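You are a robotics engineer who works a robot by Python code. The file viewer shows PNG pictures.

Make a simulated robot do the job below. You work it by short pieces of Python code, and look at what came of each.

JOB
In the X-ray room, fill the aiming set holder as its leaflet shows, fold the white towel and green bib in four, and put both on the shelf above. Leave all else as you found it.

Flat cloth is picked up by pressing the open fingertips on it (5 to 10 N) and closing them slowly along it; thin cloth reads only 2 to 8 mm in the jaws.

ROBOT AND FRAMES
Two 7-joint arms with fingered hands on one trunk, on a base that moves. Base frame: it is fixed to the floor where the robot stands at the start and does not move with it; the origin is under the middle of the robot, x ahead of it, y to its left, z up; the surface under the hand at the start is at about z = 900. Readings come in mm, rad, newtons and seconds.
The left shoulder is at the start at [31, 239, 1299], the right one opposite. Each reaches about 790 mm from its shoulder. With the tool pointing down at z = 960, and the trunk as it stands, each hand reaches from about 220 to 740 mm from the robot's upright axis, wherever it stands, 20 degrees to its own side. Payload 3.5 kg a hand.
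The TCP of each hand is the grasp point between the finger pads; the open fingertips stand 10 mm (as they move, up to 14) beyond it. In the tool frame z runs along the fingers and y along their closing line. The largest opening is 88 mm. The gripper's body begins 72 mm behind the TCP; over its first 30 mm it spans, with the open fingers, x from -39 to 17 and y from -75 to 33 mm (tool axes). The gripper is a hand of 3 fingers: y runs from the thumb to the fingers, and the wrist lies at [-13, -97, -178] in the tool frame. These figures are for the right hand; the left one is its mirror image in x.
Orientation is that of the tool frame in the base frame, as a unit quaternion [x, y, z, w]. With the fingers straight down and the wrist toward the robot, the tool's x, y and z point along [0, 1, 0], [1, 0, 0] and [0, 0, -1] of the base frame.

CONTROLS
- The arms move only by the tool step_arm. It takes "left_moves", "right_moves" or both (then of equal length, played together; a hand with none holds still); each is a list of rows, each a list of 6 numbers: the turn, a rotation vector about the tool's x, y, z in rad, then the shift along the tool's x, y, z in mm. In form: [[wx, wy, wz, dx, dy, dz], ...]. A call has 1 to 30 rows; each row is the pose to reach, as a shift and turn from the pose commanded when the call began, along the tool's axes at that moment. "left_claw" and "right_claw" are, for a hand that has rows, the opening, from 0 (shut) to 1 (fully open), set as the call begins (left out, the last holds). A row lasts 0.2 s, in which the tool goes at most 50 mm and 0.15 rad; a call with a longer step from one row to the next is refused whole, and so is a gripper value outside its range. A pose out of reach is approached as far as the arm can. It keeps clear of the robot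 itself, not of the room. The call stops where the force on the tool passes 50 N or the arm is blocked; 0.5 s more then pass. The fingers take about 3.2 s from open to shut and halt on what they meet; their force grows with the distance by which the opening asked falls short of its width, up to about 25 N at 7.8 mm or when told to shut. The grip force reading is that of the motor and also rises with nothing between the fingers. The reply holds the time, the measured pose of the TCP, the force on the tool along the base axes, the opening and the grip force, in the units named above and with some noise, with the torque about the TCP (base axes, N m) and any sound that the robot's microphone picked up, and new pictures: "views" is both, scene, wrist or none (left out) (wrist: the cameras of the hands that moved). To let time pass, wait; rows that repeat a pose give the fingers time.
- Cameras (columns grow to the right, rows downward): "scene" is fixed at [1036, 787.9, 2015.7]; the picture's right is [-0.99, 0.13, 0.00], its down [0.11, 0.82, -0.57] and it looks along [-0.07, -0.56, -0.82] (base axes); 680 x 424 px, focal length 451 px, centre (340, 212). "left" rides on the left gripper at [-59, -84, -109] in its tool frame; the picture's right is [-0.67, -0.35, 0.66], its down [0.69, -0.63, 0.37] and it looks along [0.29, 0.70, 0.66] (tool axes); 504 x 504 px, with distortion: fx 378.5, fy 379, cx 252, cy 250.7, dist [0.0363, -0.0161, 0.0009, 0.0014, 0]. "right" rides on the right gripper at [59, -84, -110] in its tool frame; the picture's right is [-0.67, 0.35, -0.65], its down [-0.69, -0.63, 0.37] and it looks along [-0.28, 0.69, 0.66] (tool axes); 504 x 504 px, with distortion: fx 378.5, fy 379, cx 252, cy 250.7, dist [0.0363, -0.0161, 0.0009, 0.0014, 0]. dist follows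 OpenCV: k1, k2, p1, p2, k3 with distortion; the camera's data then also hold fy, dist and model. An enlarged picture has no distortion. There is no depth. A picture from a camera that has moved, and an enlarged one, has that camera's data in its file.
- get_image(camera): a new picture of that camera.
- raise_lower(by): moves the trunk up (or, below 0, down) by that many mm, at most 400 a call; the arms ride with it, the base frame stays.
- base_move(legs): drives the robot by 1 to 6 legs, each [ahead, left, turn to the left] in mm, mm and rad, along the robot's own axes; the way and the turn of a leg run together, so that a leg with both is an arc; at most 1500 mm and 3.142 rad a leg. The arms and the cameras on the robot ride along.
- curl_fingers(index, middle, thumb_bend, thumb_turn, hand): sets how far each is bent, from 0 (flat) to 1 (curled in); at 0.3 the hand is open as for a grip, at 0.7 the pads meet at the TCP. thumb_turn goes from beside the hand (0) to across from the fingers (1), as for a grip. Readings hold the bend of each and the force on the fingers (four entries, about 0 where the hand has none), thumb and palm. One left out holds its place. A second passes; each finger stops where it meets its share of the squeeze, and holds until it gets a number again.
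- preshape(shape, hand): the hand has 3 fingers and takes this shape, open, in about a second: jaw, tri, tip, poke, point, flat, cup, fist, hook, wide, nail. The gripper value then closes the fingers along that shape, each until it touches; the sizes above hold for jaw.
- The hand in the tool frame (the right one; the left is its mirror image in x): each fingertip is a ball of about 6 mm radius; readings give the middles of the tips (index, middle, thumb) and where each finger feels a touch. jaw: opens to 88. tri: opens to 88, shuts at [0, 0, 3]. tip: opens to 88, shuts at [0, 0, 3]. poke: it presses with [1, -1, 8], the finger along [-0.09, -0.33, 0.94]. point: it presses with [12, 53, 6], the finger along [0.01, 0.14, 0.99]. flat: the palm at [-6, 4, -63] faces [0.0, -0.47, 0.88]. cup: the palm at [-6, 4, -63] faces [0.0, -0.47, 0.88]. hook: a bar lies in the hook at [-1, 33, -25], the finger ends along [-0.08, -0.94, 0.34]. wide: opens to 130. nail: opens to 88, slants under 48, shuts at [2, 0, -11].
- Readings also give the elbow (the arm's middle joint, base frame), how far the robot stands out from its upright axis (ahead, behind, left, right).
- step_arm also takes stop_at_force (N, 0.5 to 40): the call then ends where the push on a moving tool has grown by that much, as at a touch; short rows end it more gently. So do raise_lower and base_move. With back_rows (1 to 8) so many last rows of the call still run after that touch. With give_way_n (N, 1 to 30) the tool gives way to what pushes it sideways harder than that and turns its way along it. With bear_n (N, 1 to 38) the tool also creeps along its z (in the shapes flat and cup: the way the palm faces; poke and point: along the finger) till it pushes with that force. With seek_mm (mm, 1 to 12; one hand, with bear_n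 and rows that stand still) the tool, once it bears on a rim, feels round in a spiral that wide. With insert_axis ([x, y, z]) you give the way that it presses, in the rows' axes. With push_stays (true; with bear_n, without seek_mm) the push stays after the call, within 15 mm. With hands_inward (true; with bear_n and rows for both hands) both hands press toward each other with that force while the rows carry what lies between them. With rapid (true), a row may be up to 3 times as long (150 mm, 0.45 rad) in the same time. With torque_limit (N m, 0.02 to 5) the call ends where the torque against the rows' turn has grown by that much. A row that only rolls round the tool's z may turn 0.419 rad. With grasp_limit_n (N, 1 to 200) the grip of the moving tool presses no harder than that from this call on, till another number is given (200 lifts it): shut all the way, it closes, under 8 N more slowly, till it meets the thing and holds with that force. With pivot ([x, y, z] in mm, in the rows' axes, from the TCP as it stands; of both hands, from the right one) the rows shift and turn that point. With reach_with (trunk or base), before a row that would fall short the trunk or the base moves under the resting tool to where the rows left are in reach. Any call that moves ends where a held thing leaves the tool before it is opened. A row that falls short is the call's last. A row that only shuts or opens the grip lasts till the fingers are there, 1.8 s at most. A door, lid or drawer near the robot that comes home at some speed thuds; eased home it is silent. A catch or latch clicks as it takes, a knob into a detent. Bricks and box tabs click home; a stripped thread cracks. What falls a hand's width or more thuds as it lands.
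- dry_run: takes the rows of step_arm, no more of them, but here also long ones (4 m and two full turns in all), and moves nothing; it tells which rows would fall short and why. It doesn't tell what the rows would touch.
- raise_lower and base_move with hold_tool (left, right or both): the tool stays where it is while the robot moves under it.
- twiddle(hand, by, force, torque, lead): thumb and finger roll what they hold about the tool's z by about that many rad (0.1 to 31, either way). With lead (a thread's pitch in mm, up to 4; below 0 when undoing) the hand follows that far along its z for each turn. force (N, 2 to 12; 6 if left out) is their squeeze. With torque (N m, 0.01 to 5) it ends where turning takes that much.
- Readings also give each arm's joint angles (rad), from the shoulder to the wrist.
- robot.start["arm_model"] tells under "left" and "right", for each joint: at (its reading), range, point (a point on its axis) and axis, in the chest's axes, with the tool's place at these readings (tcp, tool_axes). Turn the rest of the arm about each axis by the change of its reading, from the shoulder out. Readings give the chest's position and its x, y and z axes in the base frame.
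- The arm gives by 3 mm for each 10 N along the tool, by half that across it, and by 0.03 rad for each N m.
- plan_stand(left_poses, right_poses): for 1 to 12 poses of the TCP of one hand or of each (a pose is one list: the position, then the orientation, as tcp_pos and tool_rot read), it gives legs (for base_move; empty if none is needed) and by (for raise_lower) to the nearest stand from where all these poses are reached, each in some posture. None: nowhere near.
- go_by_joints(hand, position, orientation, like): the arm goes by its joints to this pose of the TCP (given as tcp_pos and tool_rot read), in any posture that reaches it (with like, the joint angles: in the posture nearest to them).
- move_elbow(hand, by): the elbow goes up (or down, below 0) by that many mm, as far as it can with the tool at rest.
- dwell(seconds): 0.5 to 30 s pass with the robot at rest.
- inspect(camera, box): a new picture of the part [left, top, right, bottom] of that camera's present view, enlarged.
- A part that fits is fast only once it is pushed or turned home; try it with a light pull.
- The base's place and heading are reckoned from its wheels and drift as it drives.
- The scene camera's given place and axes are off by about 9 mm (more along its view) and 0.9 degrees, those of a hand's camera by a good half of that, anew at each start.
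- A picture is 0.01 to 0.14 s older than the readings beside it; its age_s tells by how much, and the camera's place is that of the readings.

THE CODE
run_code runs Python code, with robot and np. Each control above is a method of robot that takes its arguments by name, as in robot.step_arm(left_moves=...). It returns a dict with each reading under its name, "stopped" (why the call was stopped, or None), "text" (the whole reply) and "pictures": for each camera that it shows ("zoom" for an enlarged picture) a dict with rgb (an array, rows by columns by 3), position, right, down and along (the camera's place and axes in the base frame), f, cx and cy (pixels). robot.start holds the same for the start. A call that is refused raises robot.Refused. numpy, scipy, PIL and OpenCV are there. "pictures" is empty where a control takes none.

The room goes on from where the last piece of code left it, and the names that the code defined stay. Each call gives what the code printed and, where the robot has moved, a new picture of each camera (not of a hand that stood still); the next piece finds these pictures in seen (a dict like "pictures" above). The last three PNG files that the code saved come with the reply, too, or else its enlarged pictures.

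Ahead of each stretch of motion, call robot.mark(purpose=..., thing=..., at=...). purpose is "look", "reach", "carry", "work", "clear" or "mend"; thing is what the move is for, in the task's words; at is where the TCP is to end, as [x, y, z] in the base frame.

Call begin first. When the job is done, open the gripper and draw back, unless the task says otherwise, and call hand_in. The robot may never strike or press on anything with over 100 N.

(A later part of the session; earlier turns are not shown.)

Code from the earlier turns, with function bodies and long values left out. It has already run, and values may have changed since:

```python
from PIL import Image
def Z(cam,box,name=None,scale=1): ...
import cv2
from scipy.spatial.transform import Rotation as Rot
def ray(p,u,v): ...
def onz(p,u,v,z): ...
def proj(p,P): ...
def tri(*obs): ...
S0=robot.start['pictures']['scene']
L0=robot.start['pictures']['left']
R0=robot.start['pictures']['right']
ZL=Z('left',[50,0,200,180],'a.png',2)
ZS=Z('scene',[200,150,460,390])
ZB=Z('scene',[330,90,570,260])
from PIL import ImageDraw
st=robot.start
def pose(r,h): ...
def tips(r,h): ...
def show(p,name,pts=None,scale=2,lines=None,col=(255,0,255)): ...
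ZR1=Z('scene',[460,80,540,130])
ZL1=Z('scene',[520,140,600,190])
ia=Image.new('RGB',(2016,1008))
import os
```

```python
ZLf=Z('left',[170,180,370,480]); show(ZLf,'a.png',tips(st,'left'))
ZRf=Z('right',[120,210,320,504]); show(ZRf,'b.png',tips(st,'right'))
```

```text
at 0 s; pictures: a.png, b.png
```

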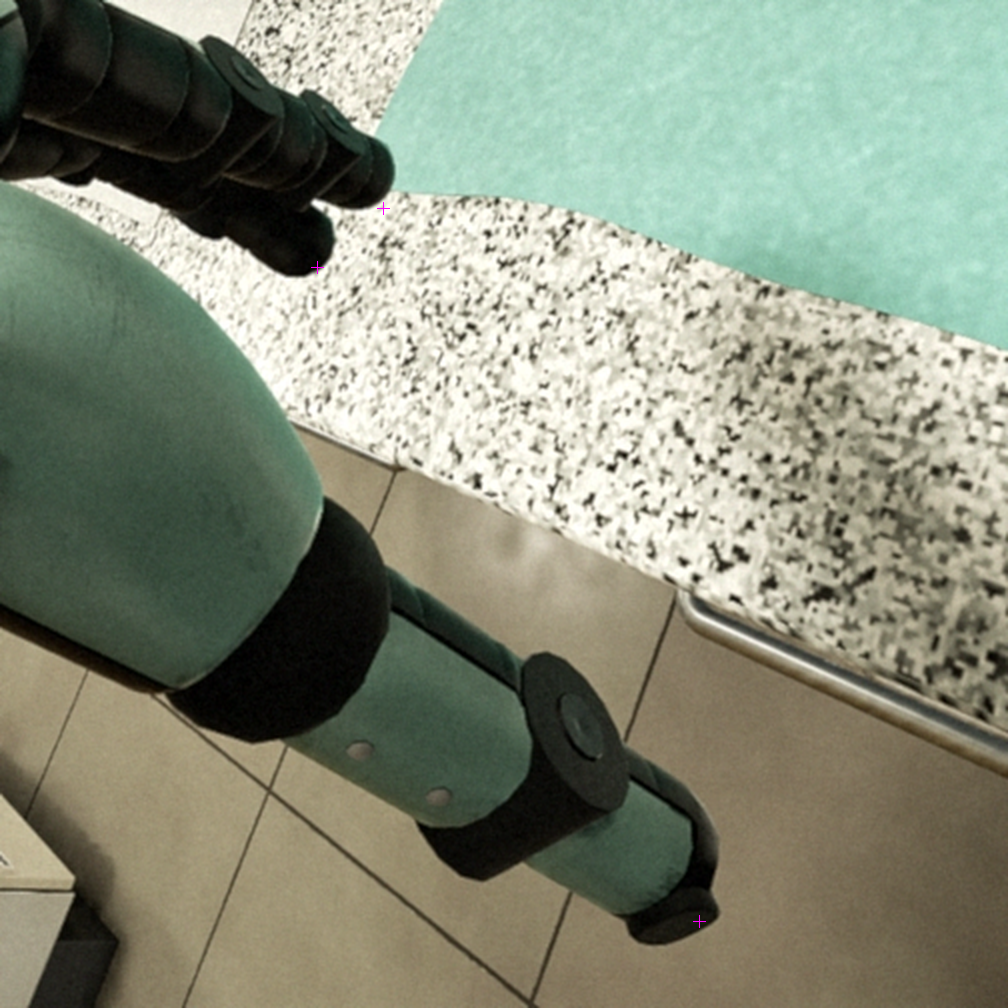

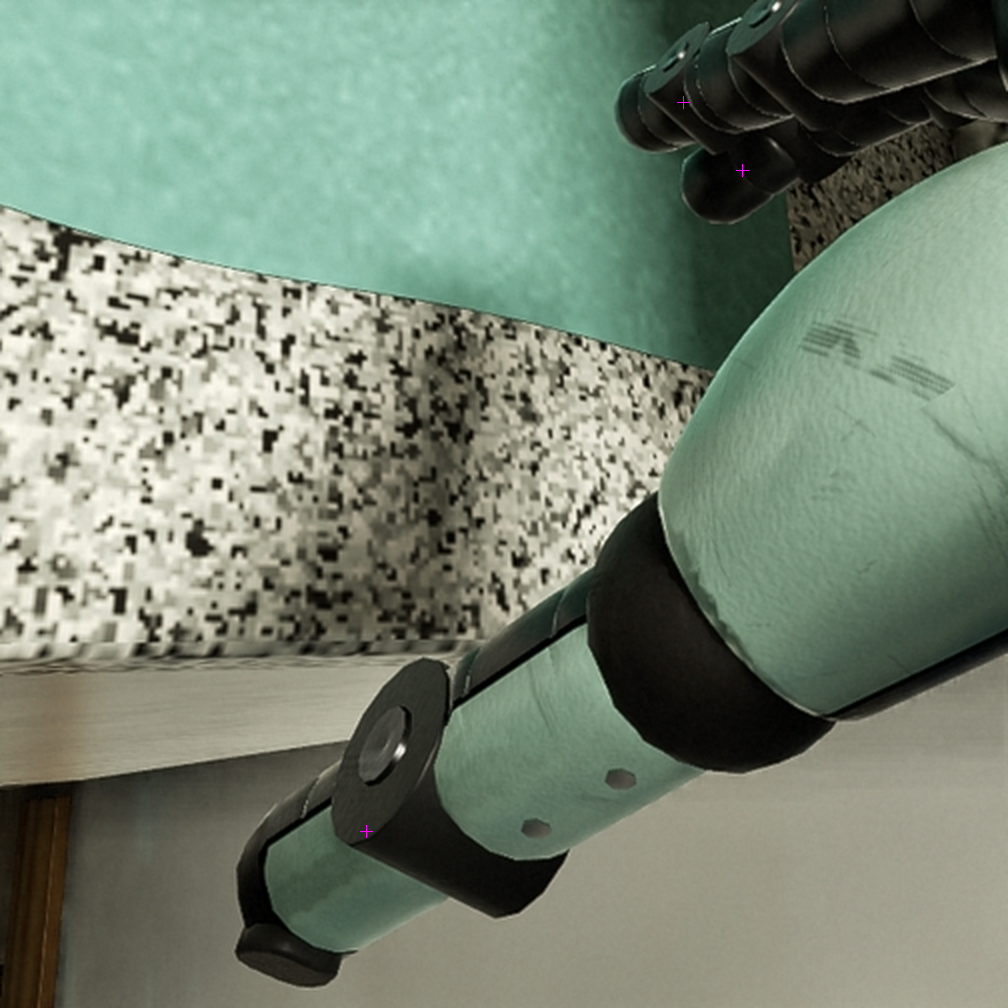

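```python
import time,pickle
def hires(cam,k=3,box=None):
    W,H=(680,424) if cam=='scene' else (504,504)
    f0,cx0,cy0=(451.,340.,212.) if cam=='scene' else (378.5,252.,250.7)
    if box is None: box=[0,0,W,H]
    l,t,r_,b=box
    tw,th=W/k*0.93,H/k*0.93
    nx=int(np.ceil((r_-l)/tw)); ny=int(np.ceil((b-t)/th))
    f=f0*k; cx=(cx0-l)*k; cy=(cy0-t)*k
    ow,oh=int((r_-l)*k),int((b-t)*k)
    acc=np.zeros((oh,ow,3),np.float32); wt=np.zeros((oh,ow),np.float32); ps=[]
    w,h=int(round(W/k)),int(round(H/k))
    for j in range(ny):
        for i in range(nx):
            x=l+(r_-l)*(i+.5)/nx; y=t+(b-t)*(j+.5)/ny
            x0=int(np.clip(round(x-w/2),0,W-w)); y0=int(np.clip(round(y-h/2),0,H-h))
            p=Z(cam,[x0,y0,x0+w,y0+h]); ps.append(p)
            s=f/p['f']; M=np.array([[s,0,cx-s*p['cx']],[0,s,cy-s*p['cy']]])
            hh,ww=p['rgb'].shape[:2]
            m=np.minimum.outer(np.minimum(np.arange(hh)+.2,hh-.8-np.arange(hh)),np.minimum(np.arange(ww)+.2,ww-.8-np.arange(ww))).astype(np.float32).clip(0,15)
            m=cv2.warpAffine(m,M,(ow,oh))
            acc+=cv2.warpAffine(p['rgb'].astype(np.float32),M,(ow,oh),flags=cv2.INTER_CUBIC,borderMode=cv2.BORDER_REPLICATE)*m[...,None]; wt+=m
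    out=dict(rgb=(acc/np.maximum(wt,1e-6)[...,None]).clip(0,255).astype(np.uint8),f=f,cx=cx,cy=cy,cam=cam)
    for key in ['position','right','down','along']: out[key]=np.mean([p[key] for p in ps],0)
    return out
t0=time.time()
HS0=hires('scene',5); HL0=hires('left',2); HR0=hires('right',2)
print(time.time()-t0,HS0['rgb'].shape,HL0['rgb'].shape)
def ortho(p,O,ex,ey,w,h,res=1.0):
    # image col along ex, row along ey ; O is the top-left
    jj,ii=np.meshgrid(np.arange(int(w/res)),np.arange(int(h/res)))
    P=np.array(O)[None]+res*jj.reshape(-1,1)*np.array(ex)[None]+res*ii.reshape(-1,1)*np.array(ey)[None]
    uv=proj(p,P); dep=(P-p['position'])@p['along']; uv[dep<1]=-99
    uv=uv.reshape(ii.shape+(2,)).astype(np.float32)
    return cv2.remap(p['rgb'],uv[...,0],uv[...,1],cv2.INTER_LINEAR)
a=np.radians(-56.1); eX=np.array([np.cos(a),np.sin(a),0]); eY=np.array([-np.sin(a),np.cos(a),0]); O0=np.array([248,24,900.])
TL=O0+600*eX+1250*eY
ims=[ortho(p,TL,-eY,-eX,1300,650) for p in (HS0,HL0,HR0)]
for im,n in zip(ims,'abc'): Image.fromarray(im).save(n+'.png')
```

```text
29.247342109680176 (2120, 3400, 3) (1008, 1008, 3)
at 0 s; pictures: a.png, b.png, c.png
```

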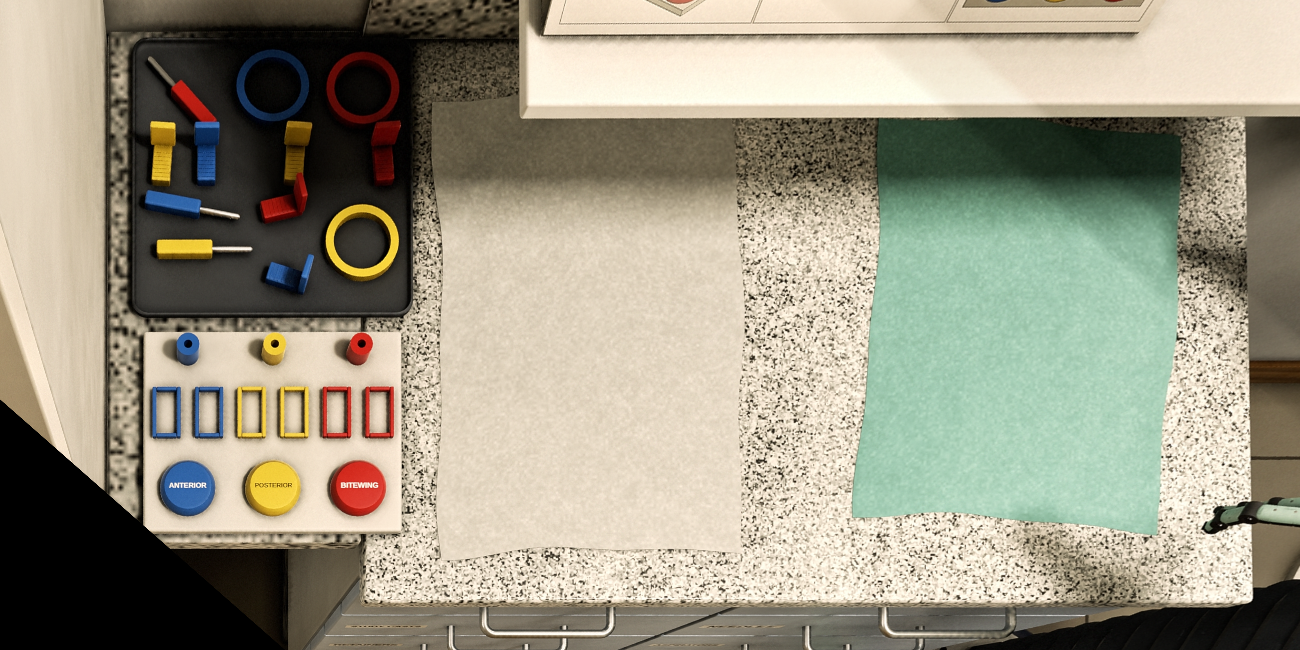

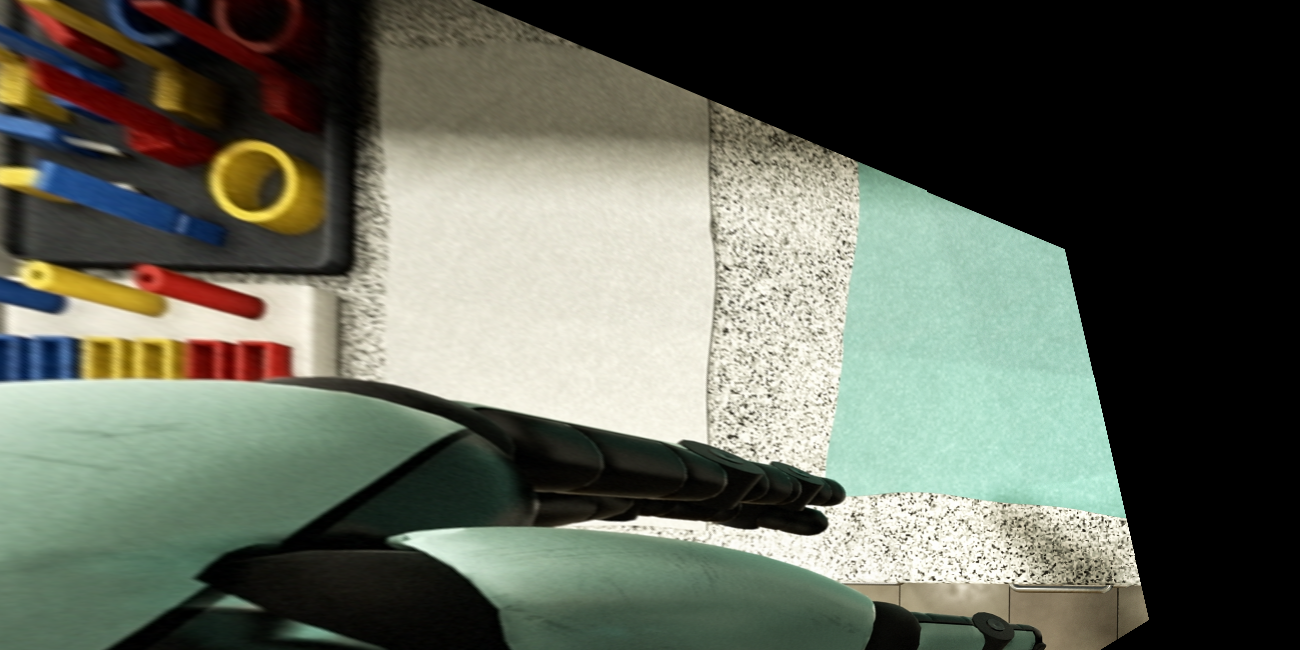

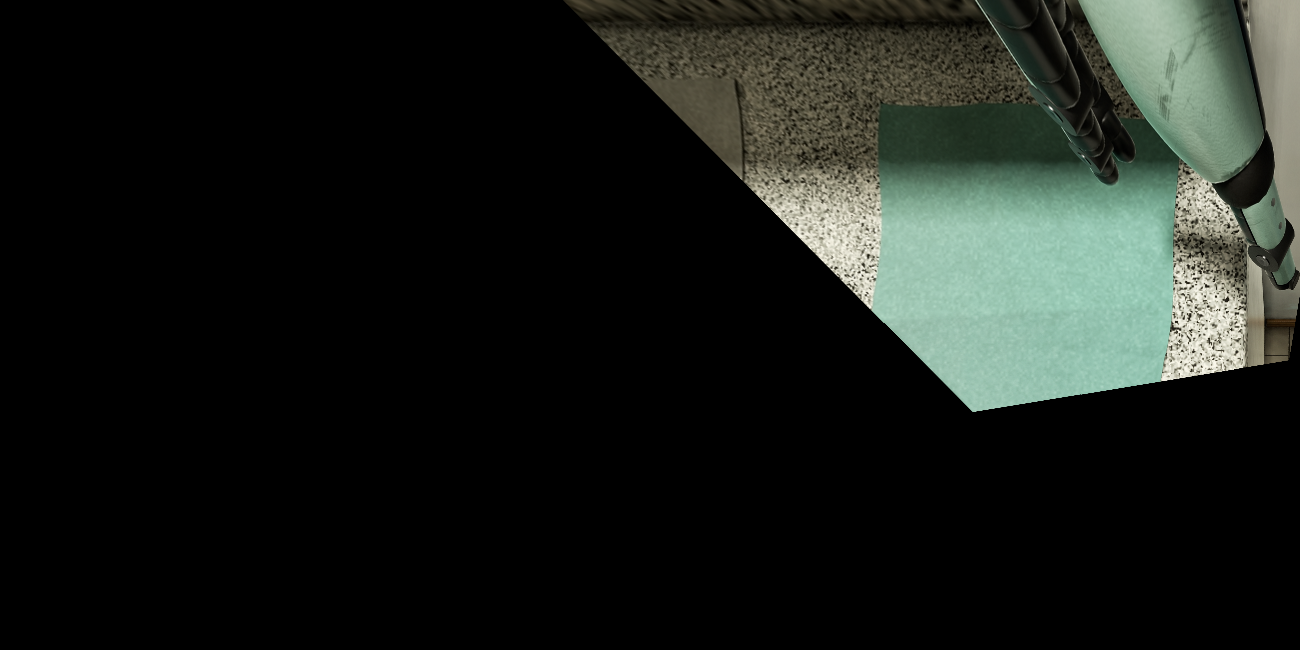

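```python
from scipy.optimize import least_squares
def gray(im):
    g=cv2.cvtColor(im,cv2.COLOR_RGB2GRAY).astype(np.float32)
    m=cv2.GaussianBlur(g,(0,0),6); return cv2.GaussianBlur((g-m)/(m+15),(0,0),0.8)
def match_plane(pa,pb,TL,ex,ey,w,h,res=1.0,win=16,srch=60,step=20,thr=0.6,mask=None,pa2=None,pb2=None):
    A=ortho(pa,TL,ex,ey,w,h,res);B=ortho(pb,TL,ex,ey,w,h,res);ga,gb=gray(A),gray(B);out=[]
    H,W=ga.shape
    for y in range(win,H-win,step):
        for x in range(win,W-win,step):
            if mask is not None and not mask[y,x]: continue
            T=gb[y-win:y+win+1,x-win:x+win+1]
            if B[y-win:y+win+1,x-win:x+win+1].sum(2).min()==0 or T.std()<0.05: continue
            x0,y0=max(0,x-win-srch),max(0,y-win-srch)
            c=cv2.matchTemplate(ga[y0:y+win+srch+1,x0:x+win+srch+1],T,cv2.TM_CCOEFF_NORMED)
            _,mx,_,(i,j)=cv2.minMaxLoc(c)
            if mx<thr or i in(0,c.shape[1]-1) or j in (0,c.shape[0]-1): continue
            c2=c.copy();c2[max(0,j-4):j+5,max(0,i-4):i+5]=-1
            if c2.max()>0.65*mx: continue
            dx=.5*(c[j,i-1]-c[j,i+1])/(c[j,i-1]-2*mx+c[j,i+1]);dy=.5*(c[j-1,i]-c[j+1,i])/(c[j-1,i]-2*mx+c[j+1,i])
            Pa=TL+res*(x0+i+dx+win)*ex+res*(y0+j+dy+win)*ey;Pb=TL+res*x*ex+res*y*ey
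            out.append(np.r_[proj(pa,Pa)[0],proj(pb,Pb)[0],mx,Pa-Pb])
    return np.array(out)
def corr(p,x):
    Rm=np.stack([p['right'],p['down'],p['along']],1); U,_,Vt=np.linalg.svd(Rm);Rm=U@Vt
    R2=Rm@Rot.from_rotvec(x[3:6]).as_matrix(); q=dict(p)
    q['position']=p['position']+Rm@x[:3];q['right'],q['down'],q['along']=R2.T;return q
def onzN(p,uv,z):
    uv=np.atleast_2d(uv)
    d=p['along'][None]+((uv[:,:1]-p['cx'])/p['f'])*p['right'][None]+((uv[:,1:2]-p['cy'])/p['f'])*p['down'][None]
    return p['position']+d*((z-p['position'][2])/d[:,2:3])
mSL=match_plane(HS0,HL0,TL,-eY,-eX,1300,650,thr=0.5);mSR=match_plane(HS0,HR0,TL,-eY,-eX,1300,650,thr=0.5)
print(len(mSL),len(mSR));print(mSL[::6]);print(mSR[::6])
```

```text
171 74
[[1232.5 1122.6  376.2   38.4    0.6  -66.7   18.9    0. ]
 [1724.1  958.4  535.4   38.8    0.7  -38.    14.9    0. ]
 [1766.9  995.5  517.4   81.     0.6  -37.8   13.4    0. ]
 [1896.7  894.7  638.7   32.8    0.8  -31.2   12.7    0. ]
 [1897.4  929.3  605.7   66.2    0.9  -32.2   12.3    0. ]
 [1898.4  964.5  574.2   98.2    0.9  -33.3   11.8    0. ]
 [1899.6 1000.2  544.1  128.7    0.9  -34.6   11.     0. ]
 [1900.5 1036.9  515.2  158.     0.9  -35.6   10.4    0. ]
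 [1878.9 1092.4  470.7  190.3    0.7  -37.7    9.6    0. ]
 [2010.2  986.2  587.3  160.3    0.9  -31.8    9.6    0. ]
 [1990.6 1040.3  533.7  196.5    0.9  -33.7    9.     0. ]
 [1992.5 1078.1  503.8  225.5    0.9  -34.7    8.6    0. ]
 [1972.2 1135.   457.9  256.1    0.9  -36.8    7.8    0. ]
 [1562.6 1522.   244.9  305.1    0.7  -62.9    0.3    0. ]
 [2106.  1063.4  543.9  268.1    0.9  -32.3    7.2    0. ]
 [2108.9 1101.6  511.3  297.7    0.9  -33.1    6.5    0. ]
 [2112.2 1140.7  480.4  326.     0.9  -34.2    5.9    0. ]
 [2115.7 1180.8  450.8  353.     0.9  -35.2    5.3    0. ]
 [2141.4 1201.8  439.8  379.3    0.9  -35.4    4.5    0. ]
 [2391.2 1113.   584.9  491.8    0.9  -30.3    3.3    0. ]
 [2334.  1210.6  471.1  505.4    0.8  -32.7    2.8    0. ]
 [2459.1 1096.3  633.8  542.5    1.   -29.5    2.7    0. ]
 [2578.6  987.4  905.2  604.2    1.   -28.3    1.4    0. ]
 [2466.3 1136.   587.1  573.6    0.9  -30.2    2.6    0. ]
 [2586.5 1024.9  832.   642.7    1.   -28.7    1.5    0. ]
 [2431.8 1215.3  490.9  585.     0.9  -31.9    2.1    0. ]
 [2555.1 1100.1  677.3  648.3    0.9  -29.6    1.8    0. ]
 [2522.5 1178.7  558.   652.7    0.6  -30.8    2.     0. ]
 [2642.6 1064.9  798.9  749.1    0.7  -29.4    1.     0. ]]
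[[1715.1  897.   536.8   89.8    0.6   -0.2   16.     0. ]
 [1711.4  932.6  513.5   55.     0.7    0.4   16.2    0. ]
 [1855.1  832.1  530.2  177.8    0.9   -2.9   13.8    0. ]
 [1853.3  866.2  504.3  139.9    1.    -2.4   14.     0. ]
 [1875.1  884.3  480.1  123.4    0.9   -2.5   13.8    0. ]
 [1873.6  919.7  452.8   83.7    0.9   -2.1   14.     0. ]
 [1895.8  938.6  426.4   65.     0.9   -2.1   13.9    0. ]
 [1942.4  939.7  399.4   68.1    0.9   -3.    13.2    0. ]
 [1988.5  941.6  369.7   71.5    0.9   -3.4   12.9    0. ]
 [2330.   716.8  331.2  591.2    0.9   -8.8    6.5    0. ]
 [2391.7  703.5  275.   699.7    0.9   -9.3    5.7    0. ]
 [2434.   704.8  209.1  764.3    0.8   -9.4    5.1    0. ]
 [2426.2  782.8   91.3  552.8    0.8  -10.     5.2    0. ]]
at 0 s; pictures: none, as the robot has not moved
```

```python
def px2(u,v,s=2): return ((u+.5)/s-.5,(v+.5)/s-.5)
tipobs=[(ZR1,0,tips(st,'right')[0],px2(367,620),2.),(ZR1,0,tips(st,'right')[1],px2(338,573),3.),(ZR1,0,tips(st,'right')[2],px2(878,543),2.),
(ZL1,0,tips(st,'left')[0],px2(170,620),3.),(ZL1,0,tips(st,'left')[1],px2(205,695),2.),(ZL1,0,tips(st,'left')[2],px2(793,565),2.),
(ZLf,1,tips(st,'left')[0],px2(359,172),1.),(ZLf,1,tips(st,'left')[1],px2(298,240),1.),(ZLf,1,tips(st,'left')[2],px2(668,865),2.),
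(ZRf,2,tips(st,'right')[0],px2(654,112),1.),(ZRf,2,tips(st,'right')[1],px2(722,183),1.),(ZRf,2,tips(st,'right')[2],px2(294,897),2.)]
def res0(x):
    c=[x[0:6],x[6:12],x[12:18]];z=900+x[18];r=[]
    s=corr(HS0,c[0])
    r.append((onzN(s,mSL[:,:2],z)-onzN(corr(HL0,c[1]),mSL[:,2:4],z))[:,:2].ravel()/0.5)
    r.append((onzN(s,mSR[:,:2],z)-onzN(corr(HR0,c[2]),mSR[:,2:4],z))[:,:2].ravel()/0.5)
    for p,k,P,uv,sg in tipobs:
        o,d=ray(corr(p,c[k]),*uv); r.append(np.cross(P-o,d)/sg)
    r+= [c[0][:3]/np.array([6,6,10]),c[0][3:]/0.01,c[1][:3]/4,c[1][3:]/0.006,c[2][:3]/4,c[2][3:]/0.006,[x[18]/5]]
    return np.concatenate(r)
sol=least_squares(res0,np.zeros(19),loss='soft_l1',x_scale=np.r_[[1,1,1,.002,.002,.002]*3,1])
x=sol.x;np.set_printoptions(precision=2)
for k in range(3): print(x[6*k:6*k+3],np.degrees(x[6*k+3:6*k+6]))
print('z',900+x[18]);rr=res0(x);n=2*(len(mSL)+len(mSR));print(np.median(abs(rr[:n]))*.5,rr[n:n+36].reshape(-1,3))
CAL={'scene':x[:6].copy(),'left':x[6:12].copy(),'right':x[12:18].copy()};ZC=900+x[18]
HS=corr(HS0,CAL['scene'])
Image.fromarray(ortho(HS,np.r_[TL[:2],ZC],-eY,-eX,1300,650)).save('a.png')
```

```text
[-4.2   3.26  9.67] [ 0.61 -0.41  0.86]
[ 0.68  2.01 -5.64] [-0.49  0.87 -0.25]
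[ 4.57 -0.1   2.68] [ 0.58 -0.36  0.46]
z 901.7730605476906
0.07858736133342603 [[ 0.29  0.44 -0.61]
 [ 0.19  0.17 -0.28]
 [ 0.33  0.2  -0.42]
 [-0.11 -0.51  0.45]
 [ 0.11  0.04 -0.1 ]
 [ 0.11 -0.17  0.05]
 [-0.35 -1.32 -1.05]
 [-0.17 -0.09 -0.25]
 [-0.25  0.63  0.24]
 [ 0.56  0.13  0.58]
 [-0.06 -0.24  0.07]
 [ 0.39  1.25 -0.51]]
at 0 s; pictures: a.png
```

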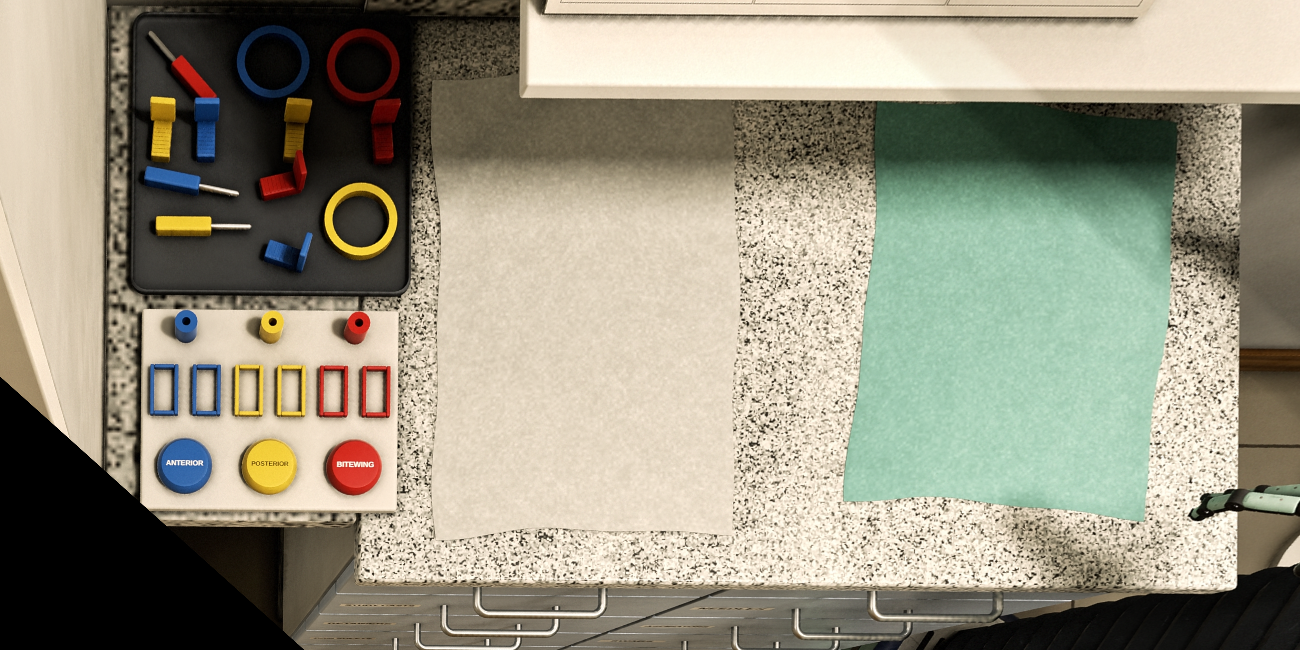

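```python
Ow=TL-1237*eY-588*eX; Ow[2]=0; aw=np.radians(-56.65)
# world (counter) frame W : X into the wall, Y to the left, z as base.  base = Rw*W + Ow
class Fr:
    def __init__(s,O,a): s.O=np.array([O[0],O[1],0.]);s.a=a;s.R=Rot.from_euler('z',a)
    def toW(s,P): return s.R.inv().apply(np.array(P,float)-s.O)
    def toB(s,P): return s.R.apply(np.array(P,float))+s.O
    def cam(s,p):
        q=dict(p);q['position']=s.toW(p['position'])
        for k in('right','down','along'): q[k]=s.R.inv().apply(p[k])
        return q
F0=Fr(Ow,aw);F=F0
SW=F0.cam(HS)   # hi-res scene, W frame
def scene_fix(p): return F0.cam(corr(p,CAL['scene']))
print('scene cam',SW['position'],'robot',F0.toW([0,0,0]))
def onplane(p,u,v,ax,val):
    o,d=ray(p,u,v); return o+d*(val-o[ax])/d[ax]
ZA=scene_fix(Z('scene',[440,0,680,220]));ZBb=scene_fix(Z('scene',[420,200,680,424]));ZCc=scene_fix(Z('scene',[0,100,300,424]))
print('nook corner',onz(ZCc,*px2(358,481),ZC))
print('side wall base',onz(ZCc,*px2(597,848),ZC))
for X in (575,585,600):
    print(X,'shelf back left',onplane(ZCc,*px2(540,113),0,X),'back right',onplane(ZA,*px2(422,43),0,X))
for z in (1230,1260,1290,1320):
    print(z,'front left',onz(ZCc,*px2(727,303),z),'back left',onz(ZCc,*px2(540,113),z),'front right',onz(ZA,*px2(720,205),z),'back right',onz(ZA,*px2(422,43),z),'leaflet',onz(ZCc,*px2(700,258),z),onz(ZA,*px2(291,423),z))
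for uv in [(0,430),(260,640),(545,848),(0,78),(0,480),(520,848)]:
    print(uv,onplane(ZCc,*px2(*uv),1,1135))
print('cab floor',onz(ZBb,*px2(1255,800),0),[onz(ZBb,*px2(1237,728),z) for z in (0,100,150)])
TLf=np.array([800,1800,0.])
Image.fromarray(ortho(SW,TLf,[0,-1,0],[-1,0,0],3000,2200,2.5)).save('a.png')
Image.fromarray(ortho(F0.cam(corr(HL0,CAL['left'])),TLf,[0,-1,0],[-1,0,0],3000,2200,2.5)).save('b.png')
Image.fromarray(HL0['rgb']).save('c.png')
```

```text
scene cam [-211.91 1066.43 2005.89] robot [-128.17 -233.47    0.  ]
nook corner [ 573.17 1133.46  901.77]
side wall base [ 112.59 1139.8   901.77]
575 shelf back left [ 575.    817.23 1224.26] back right [ 575.     -0.6  1229.28]
585 shelf back left [ 585.    814.06 1214.32] back right [ 585.    -14.16 1219.41]
600 shelf back left [ 600.    809.31 1199.42] back right [ 600.   -34.5 1204.6]
1230 front left [ 287.1   818.05 1230.  ] back left [ 569.22  819.06 1230.  ] front right [ 290.6    -0.76 1230.  ] back right [ 574.27    0.4  1230.  ] leaflet [ 338.3   807.62 1230.  ] [ 337.72  391.7  1230.  ]
1260 front left [ 267.8   827.65 1260.  ] back left [ 539.02  828.62 1260.  ] front right [ 271.17   40.51 1260.  ] back right [ 543.87   41.61 1260.  ] leaflet [ 317.03  817.62 1260.  ] [ 316.47  417.79 1260.  ]
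1290 front left [ 248.51  837.25 1290.  ] back left [ 508.81  838.19 1290.  ] front right [ 251.74   81.77 1290.  ] back right [ 513.47   82.83 1290.  ] leaflet [ 295.75  827.63 1290.  ] [ 295.22  443.88 1290.  ]
1320 front left [ 229.22  846.86 1320.  ] back left [ 478.61  847.75 1320.  ] front right [ 232.31  123.03 1320.  ] back right [ 483.07  124.05 1320.  ] leaflet [ 274.48  837.64 1320.  ] [ 273.97  469.97 1320.  ]
(0, 430) [  17.61 1135.   1775.  ]
(260, 640) [   9.01 1135.   1653.89]
(545, 848) [  14.79 1135.   1299.39]
(0, 78) [ 532.44 1135.   1508.54]
(0, 480) [  -7.43 1135.   1787.96]
(520, 848) [  -7.12 1135.   1392.47]
cab floor [-739.13 -139.49    0.  ] [array([-689.39, -195.94,    0.  ]), array([-665.59, -133.01,  100.  ]), array([-653.69, -101.54,  150.  ])]
at 0 s; pictures: a.png, b.png, c.png
```

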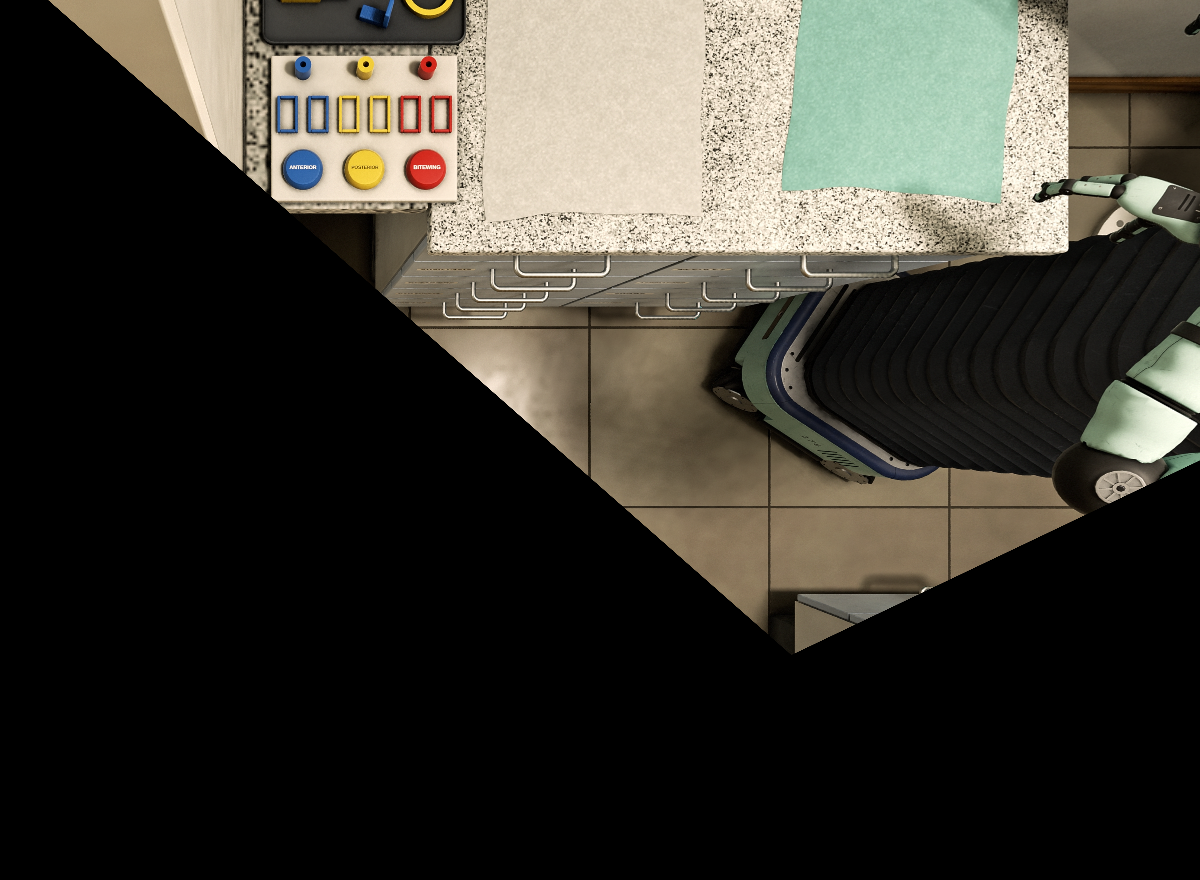

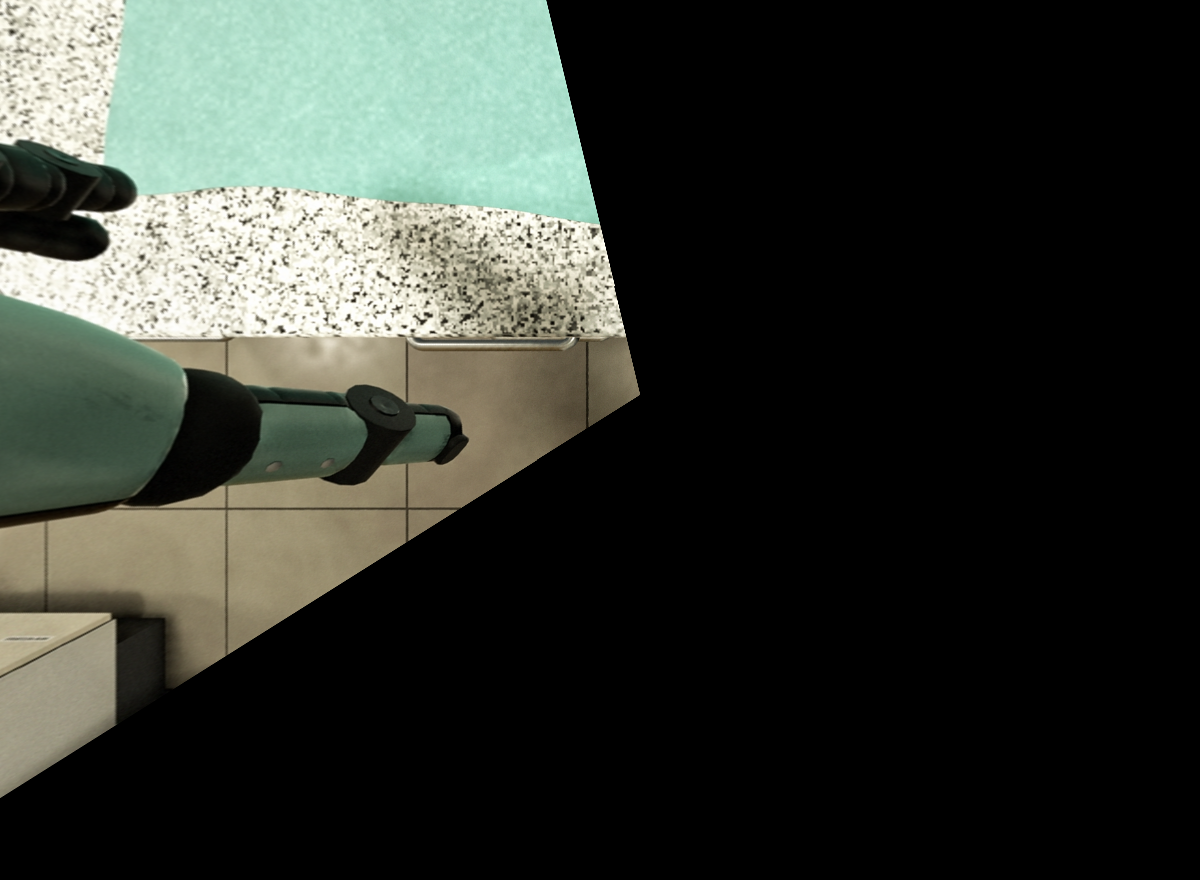

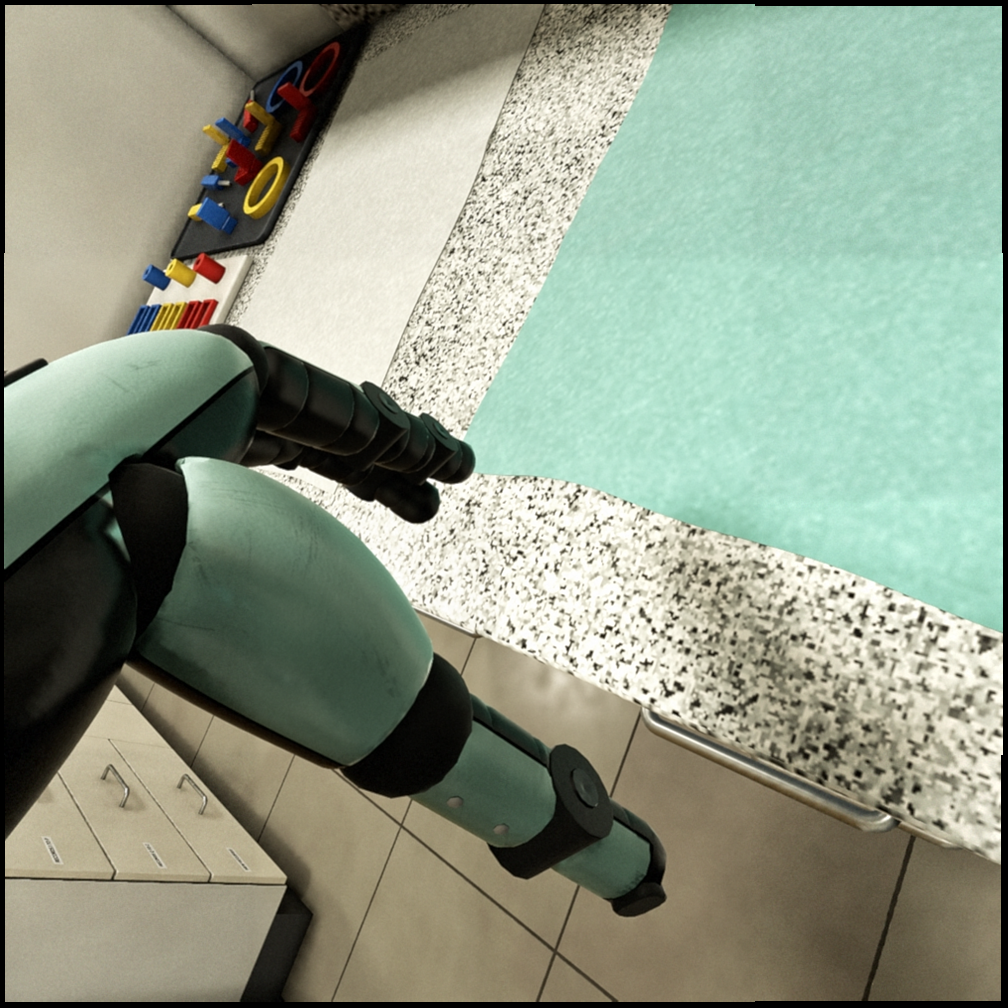

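```python
def hand_fix(p,h): return F.cam(corr(p,CAL[h]))
T6=scene_fix(hires('scene',6,[135,215,355,424]))
L6=hand_fix(hires('left',6,[55,5,195,175]),'left')
def crop(p,box,name,scale=2,pts=None,lines=None):
    l,t,r,b=box;q=dict(p);q['rgb']=p['rgb'][t:b,l:r];q['cx']=p['cx']-l;q['cy']=p['cy']-t
    show(q,name,pts,scale,lines);return q
print(T6['rgb'].shape,L6['rgb'].shape)
T6a=crop(T6,(60,40,960,860),'a.png',1.5)
T6b=crop(T6,(420,460,1260,1254),'b.png',1.5)
L6a=crop(L6,(0,0,840,1020),'c.png',1.5)
```

```text
(1254, 1320, 3) (1020, 840, 3)
at 0 s; pictures: a.png, b.png, c.png
```

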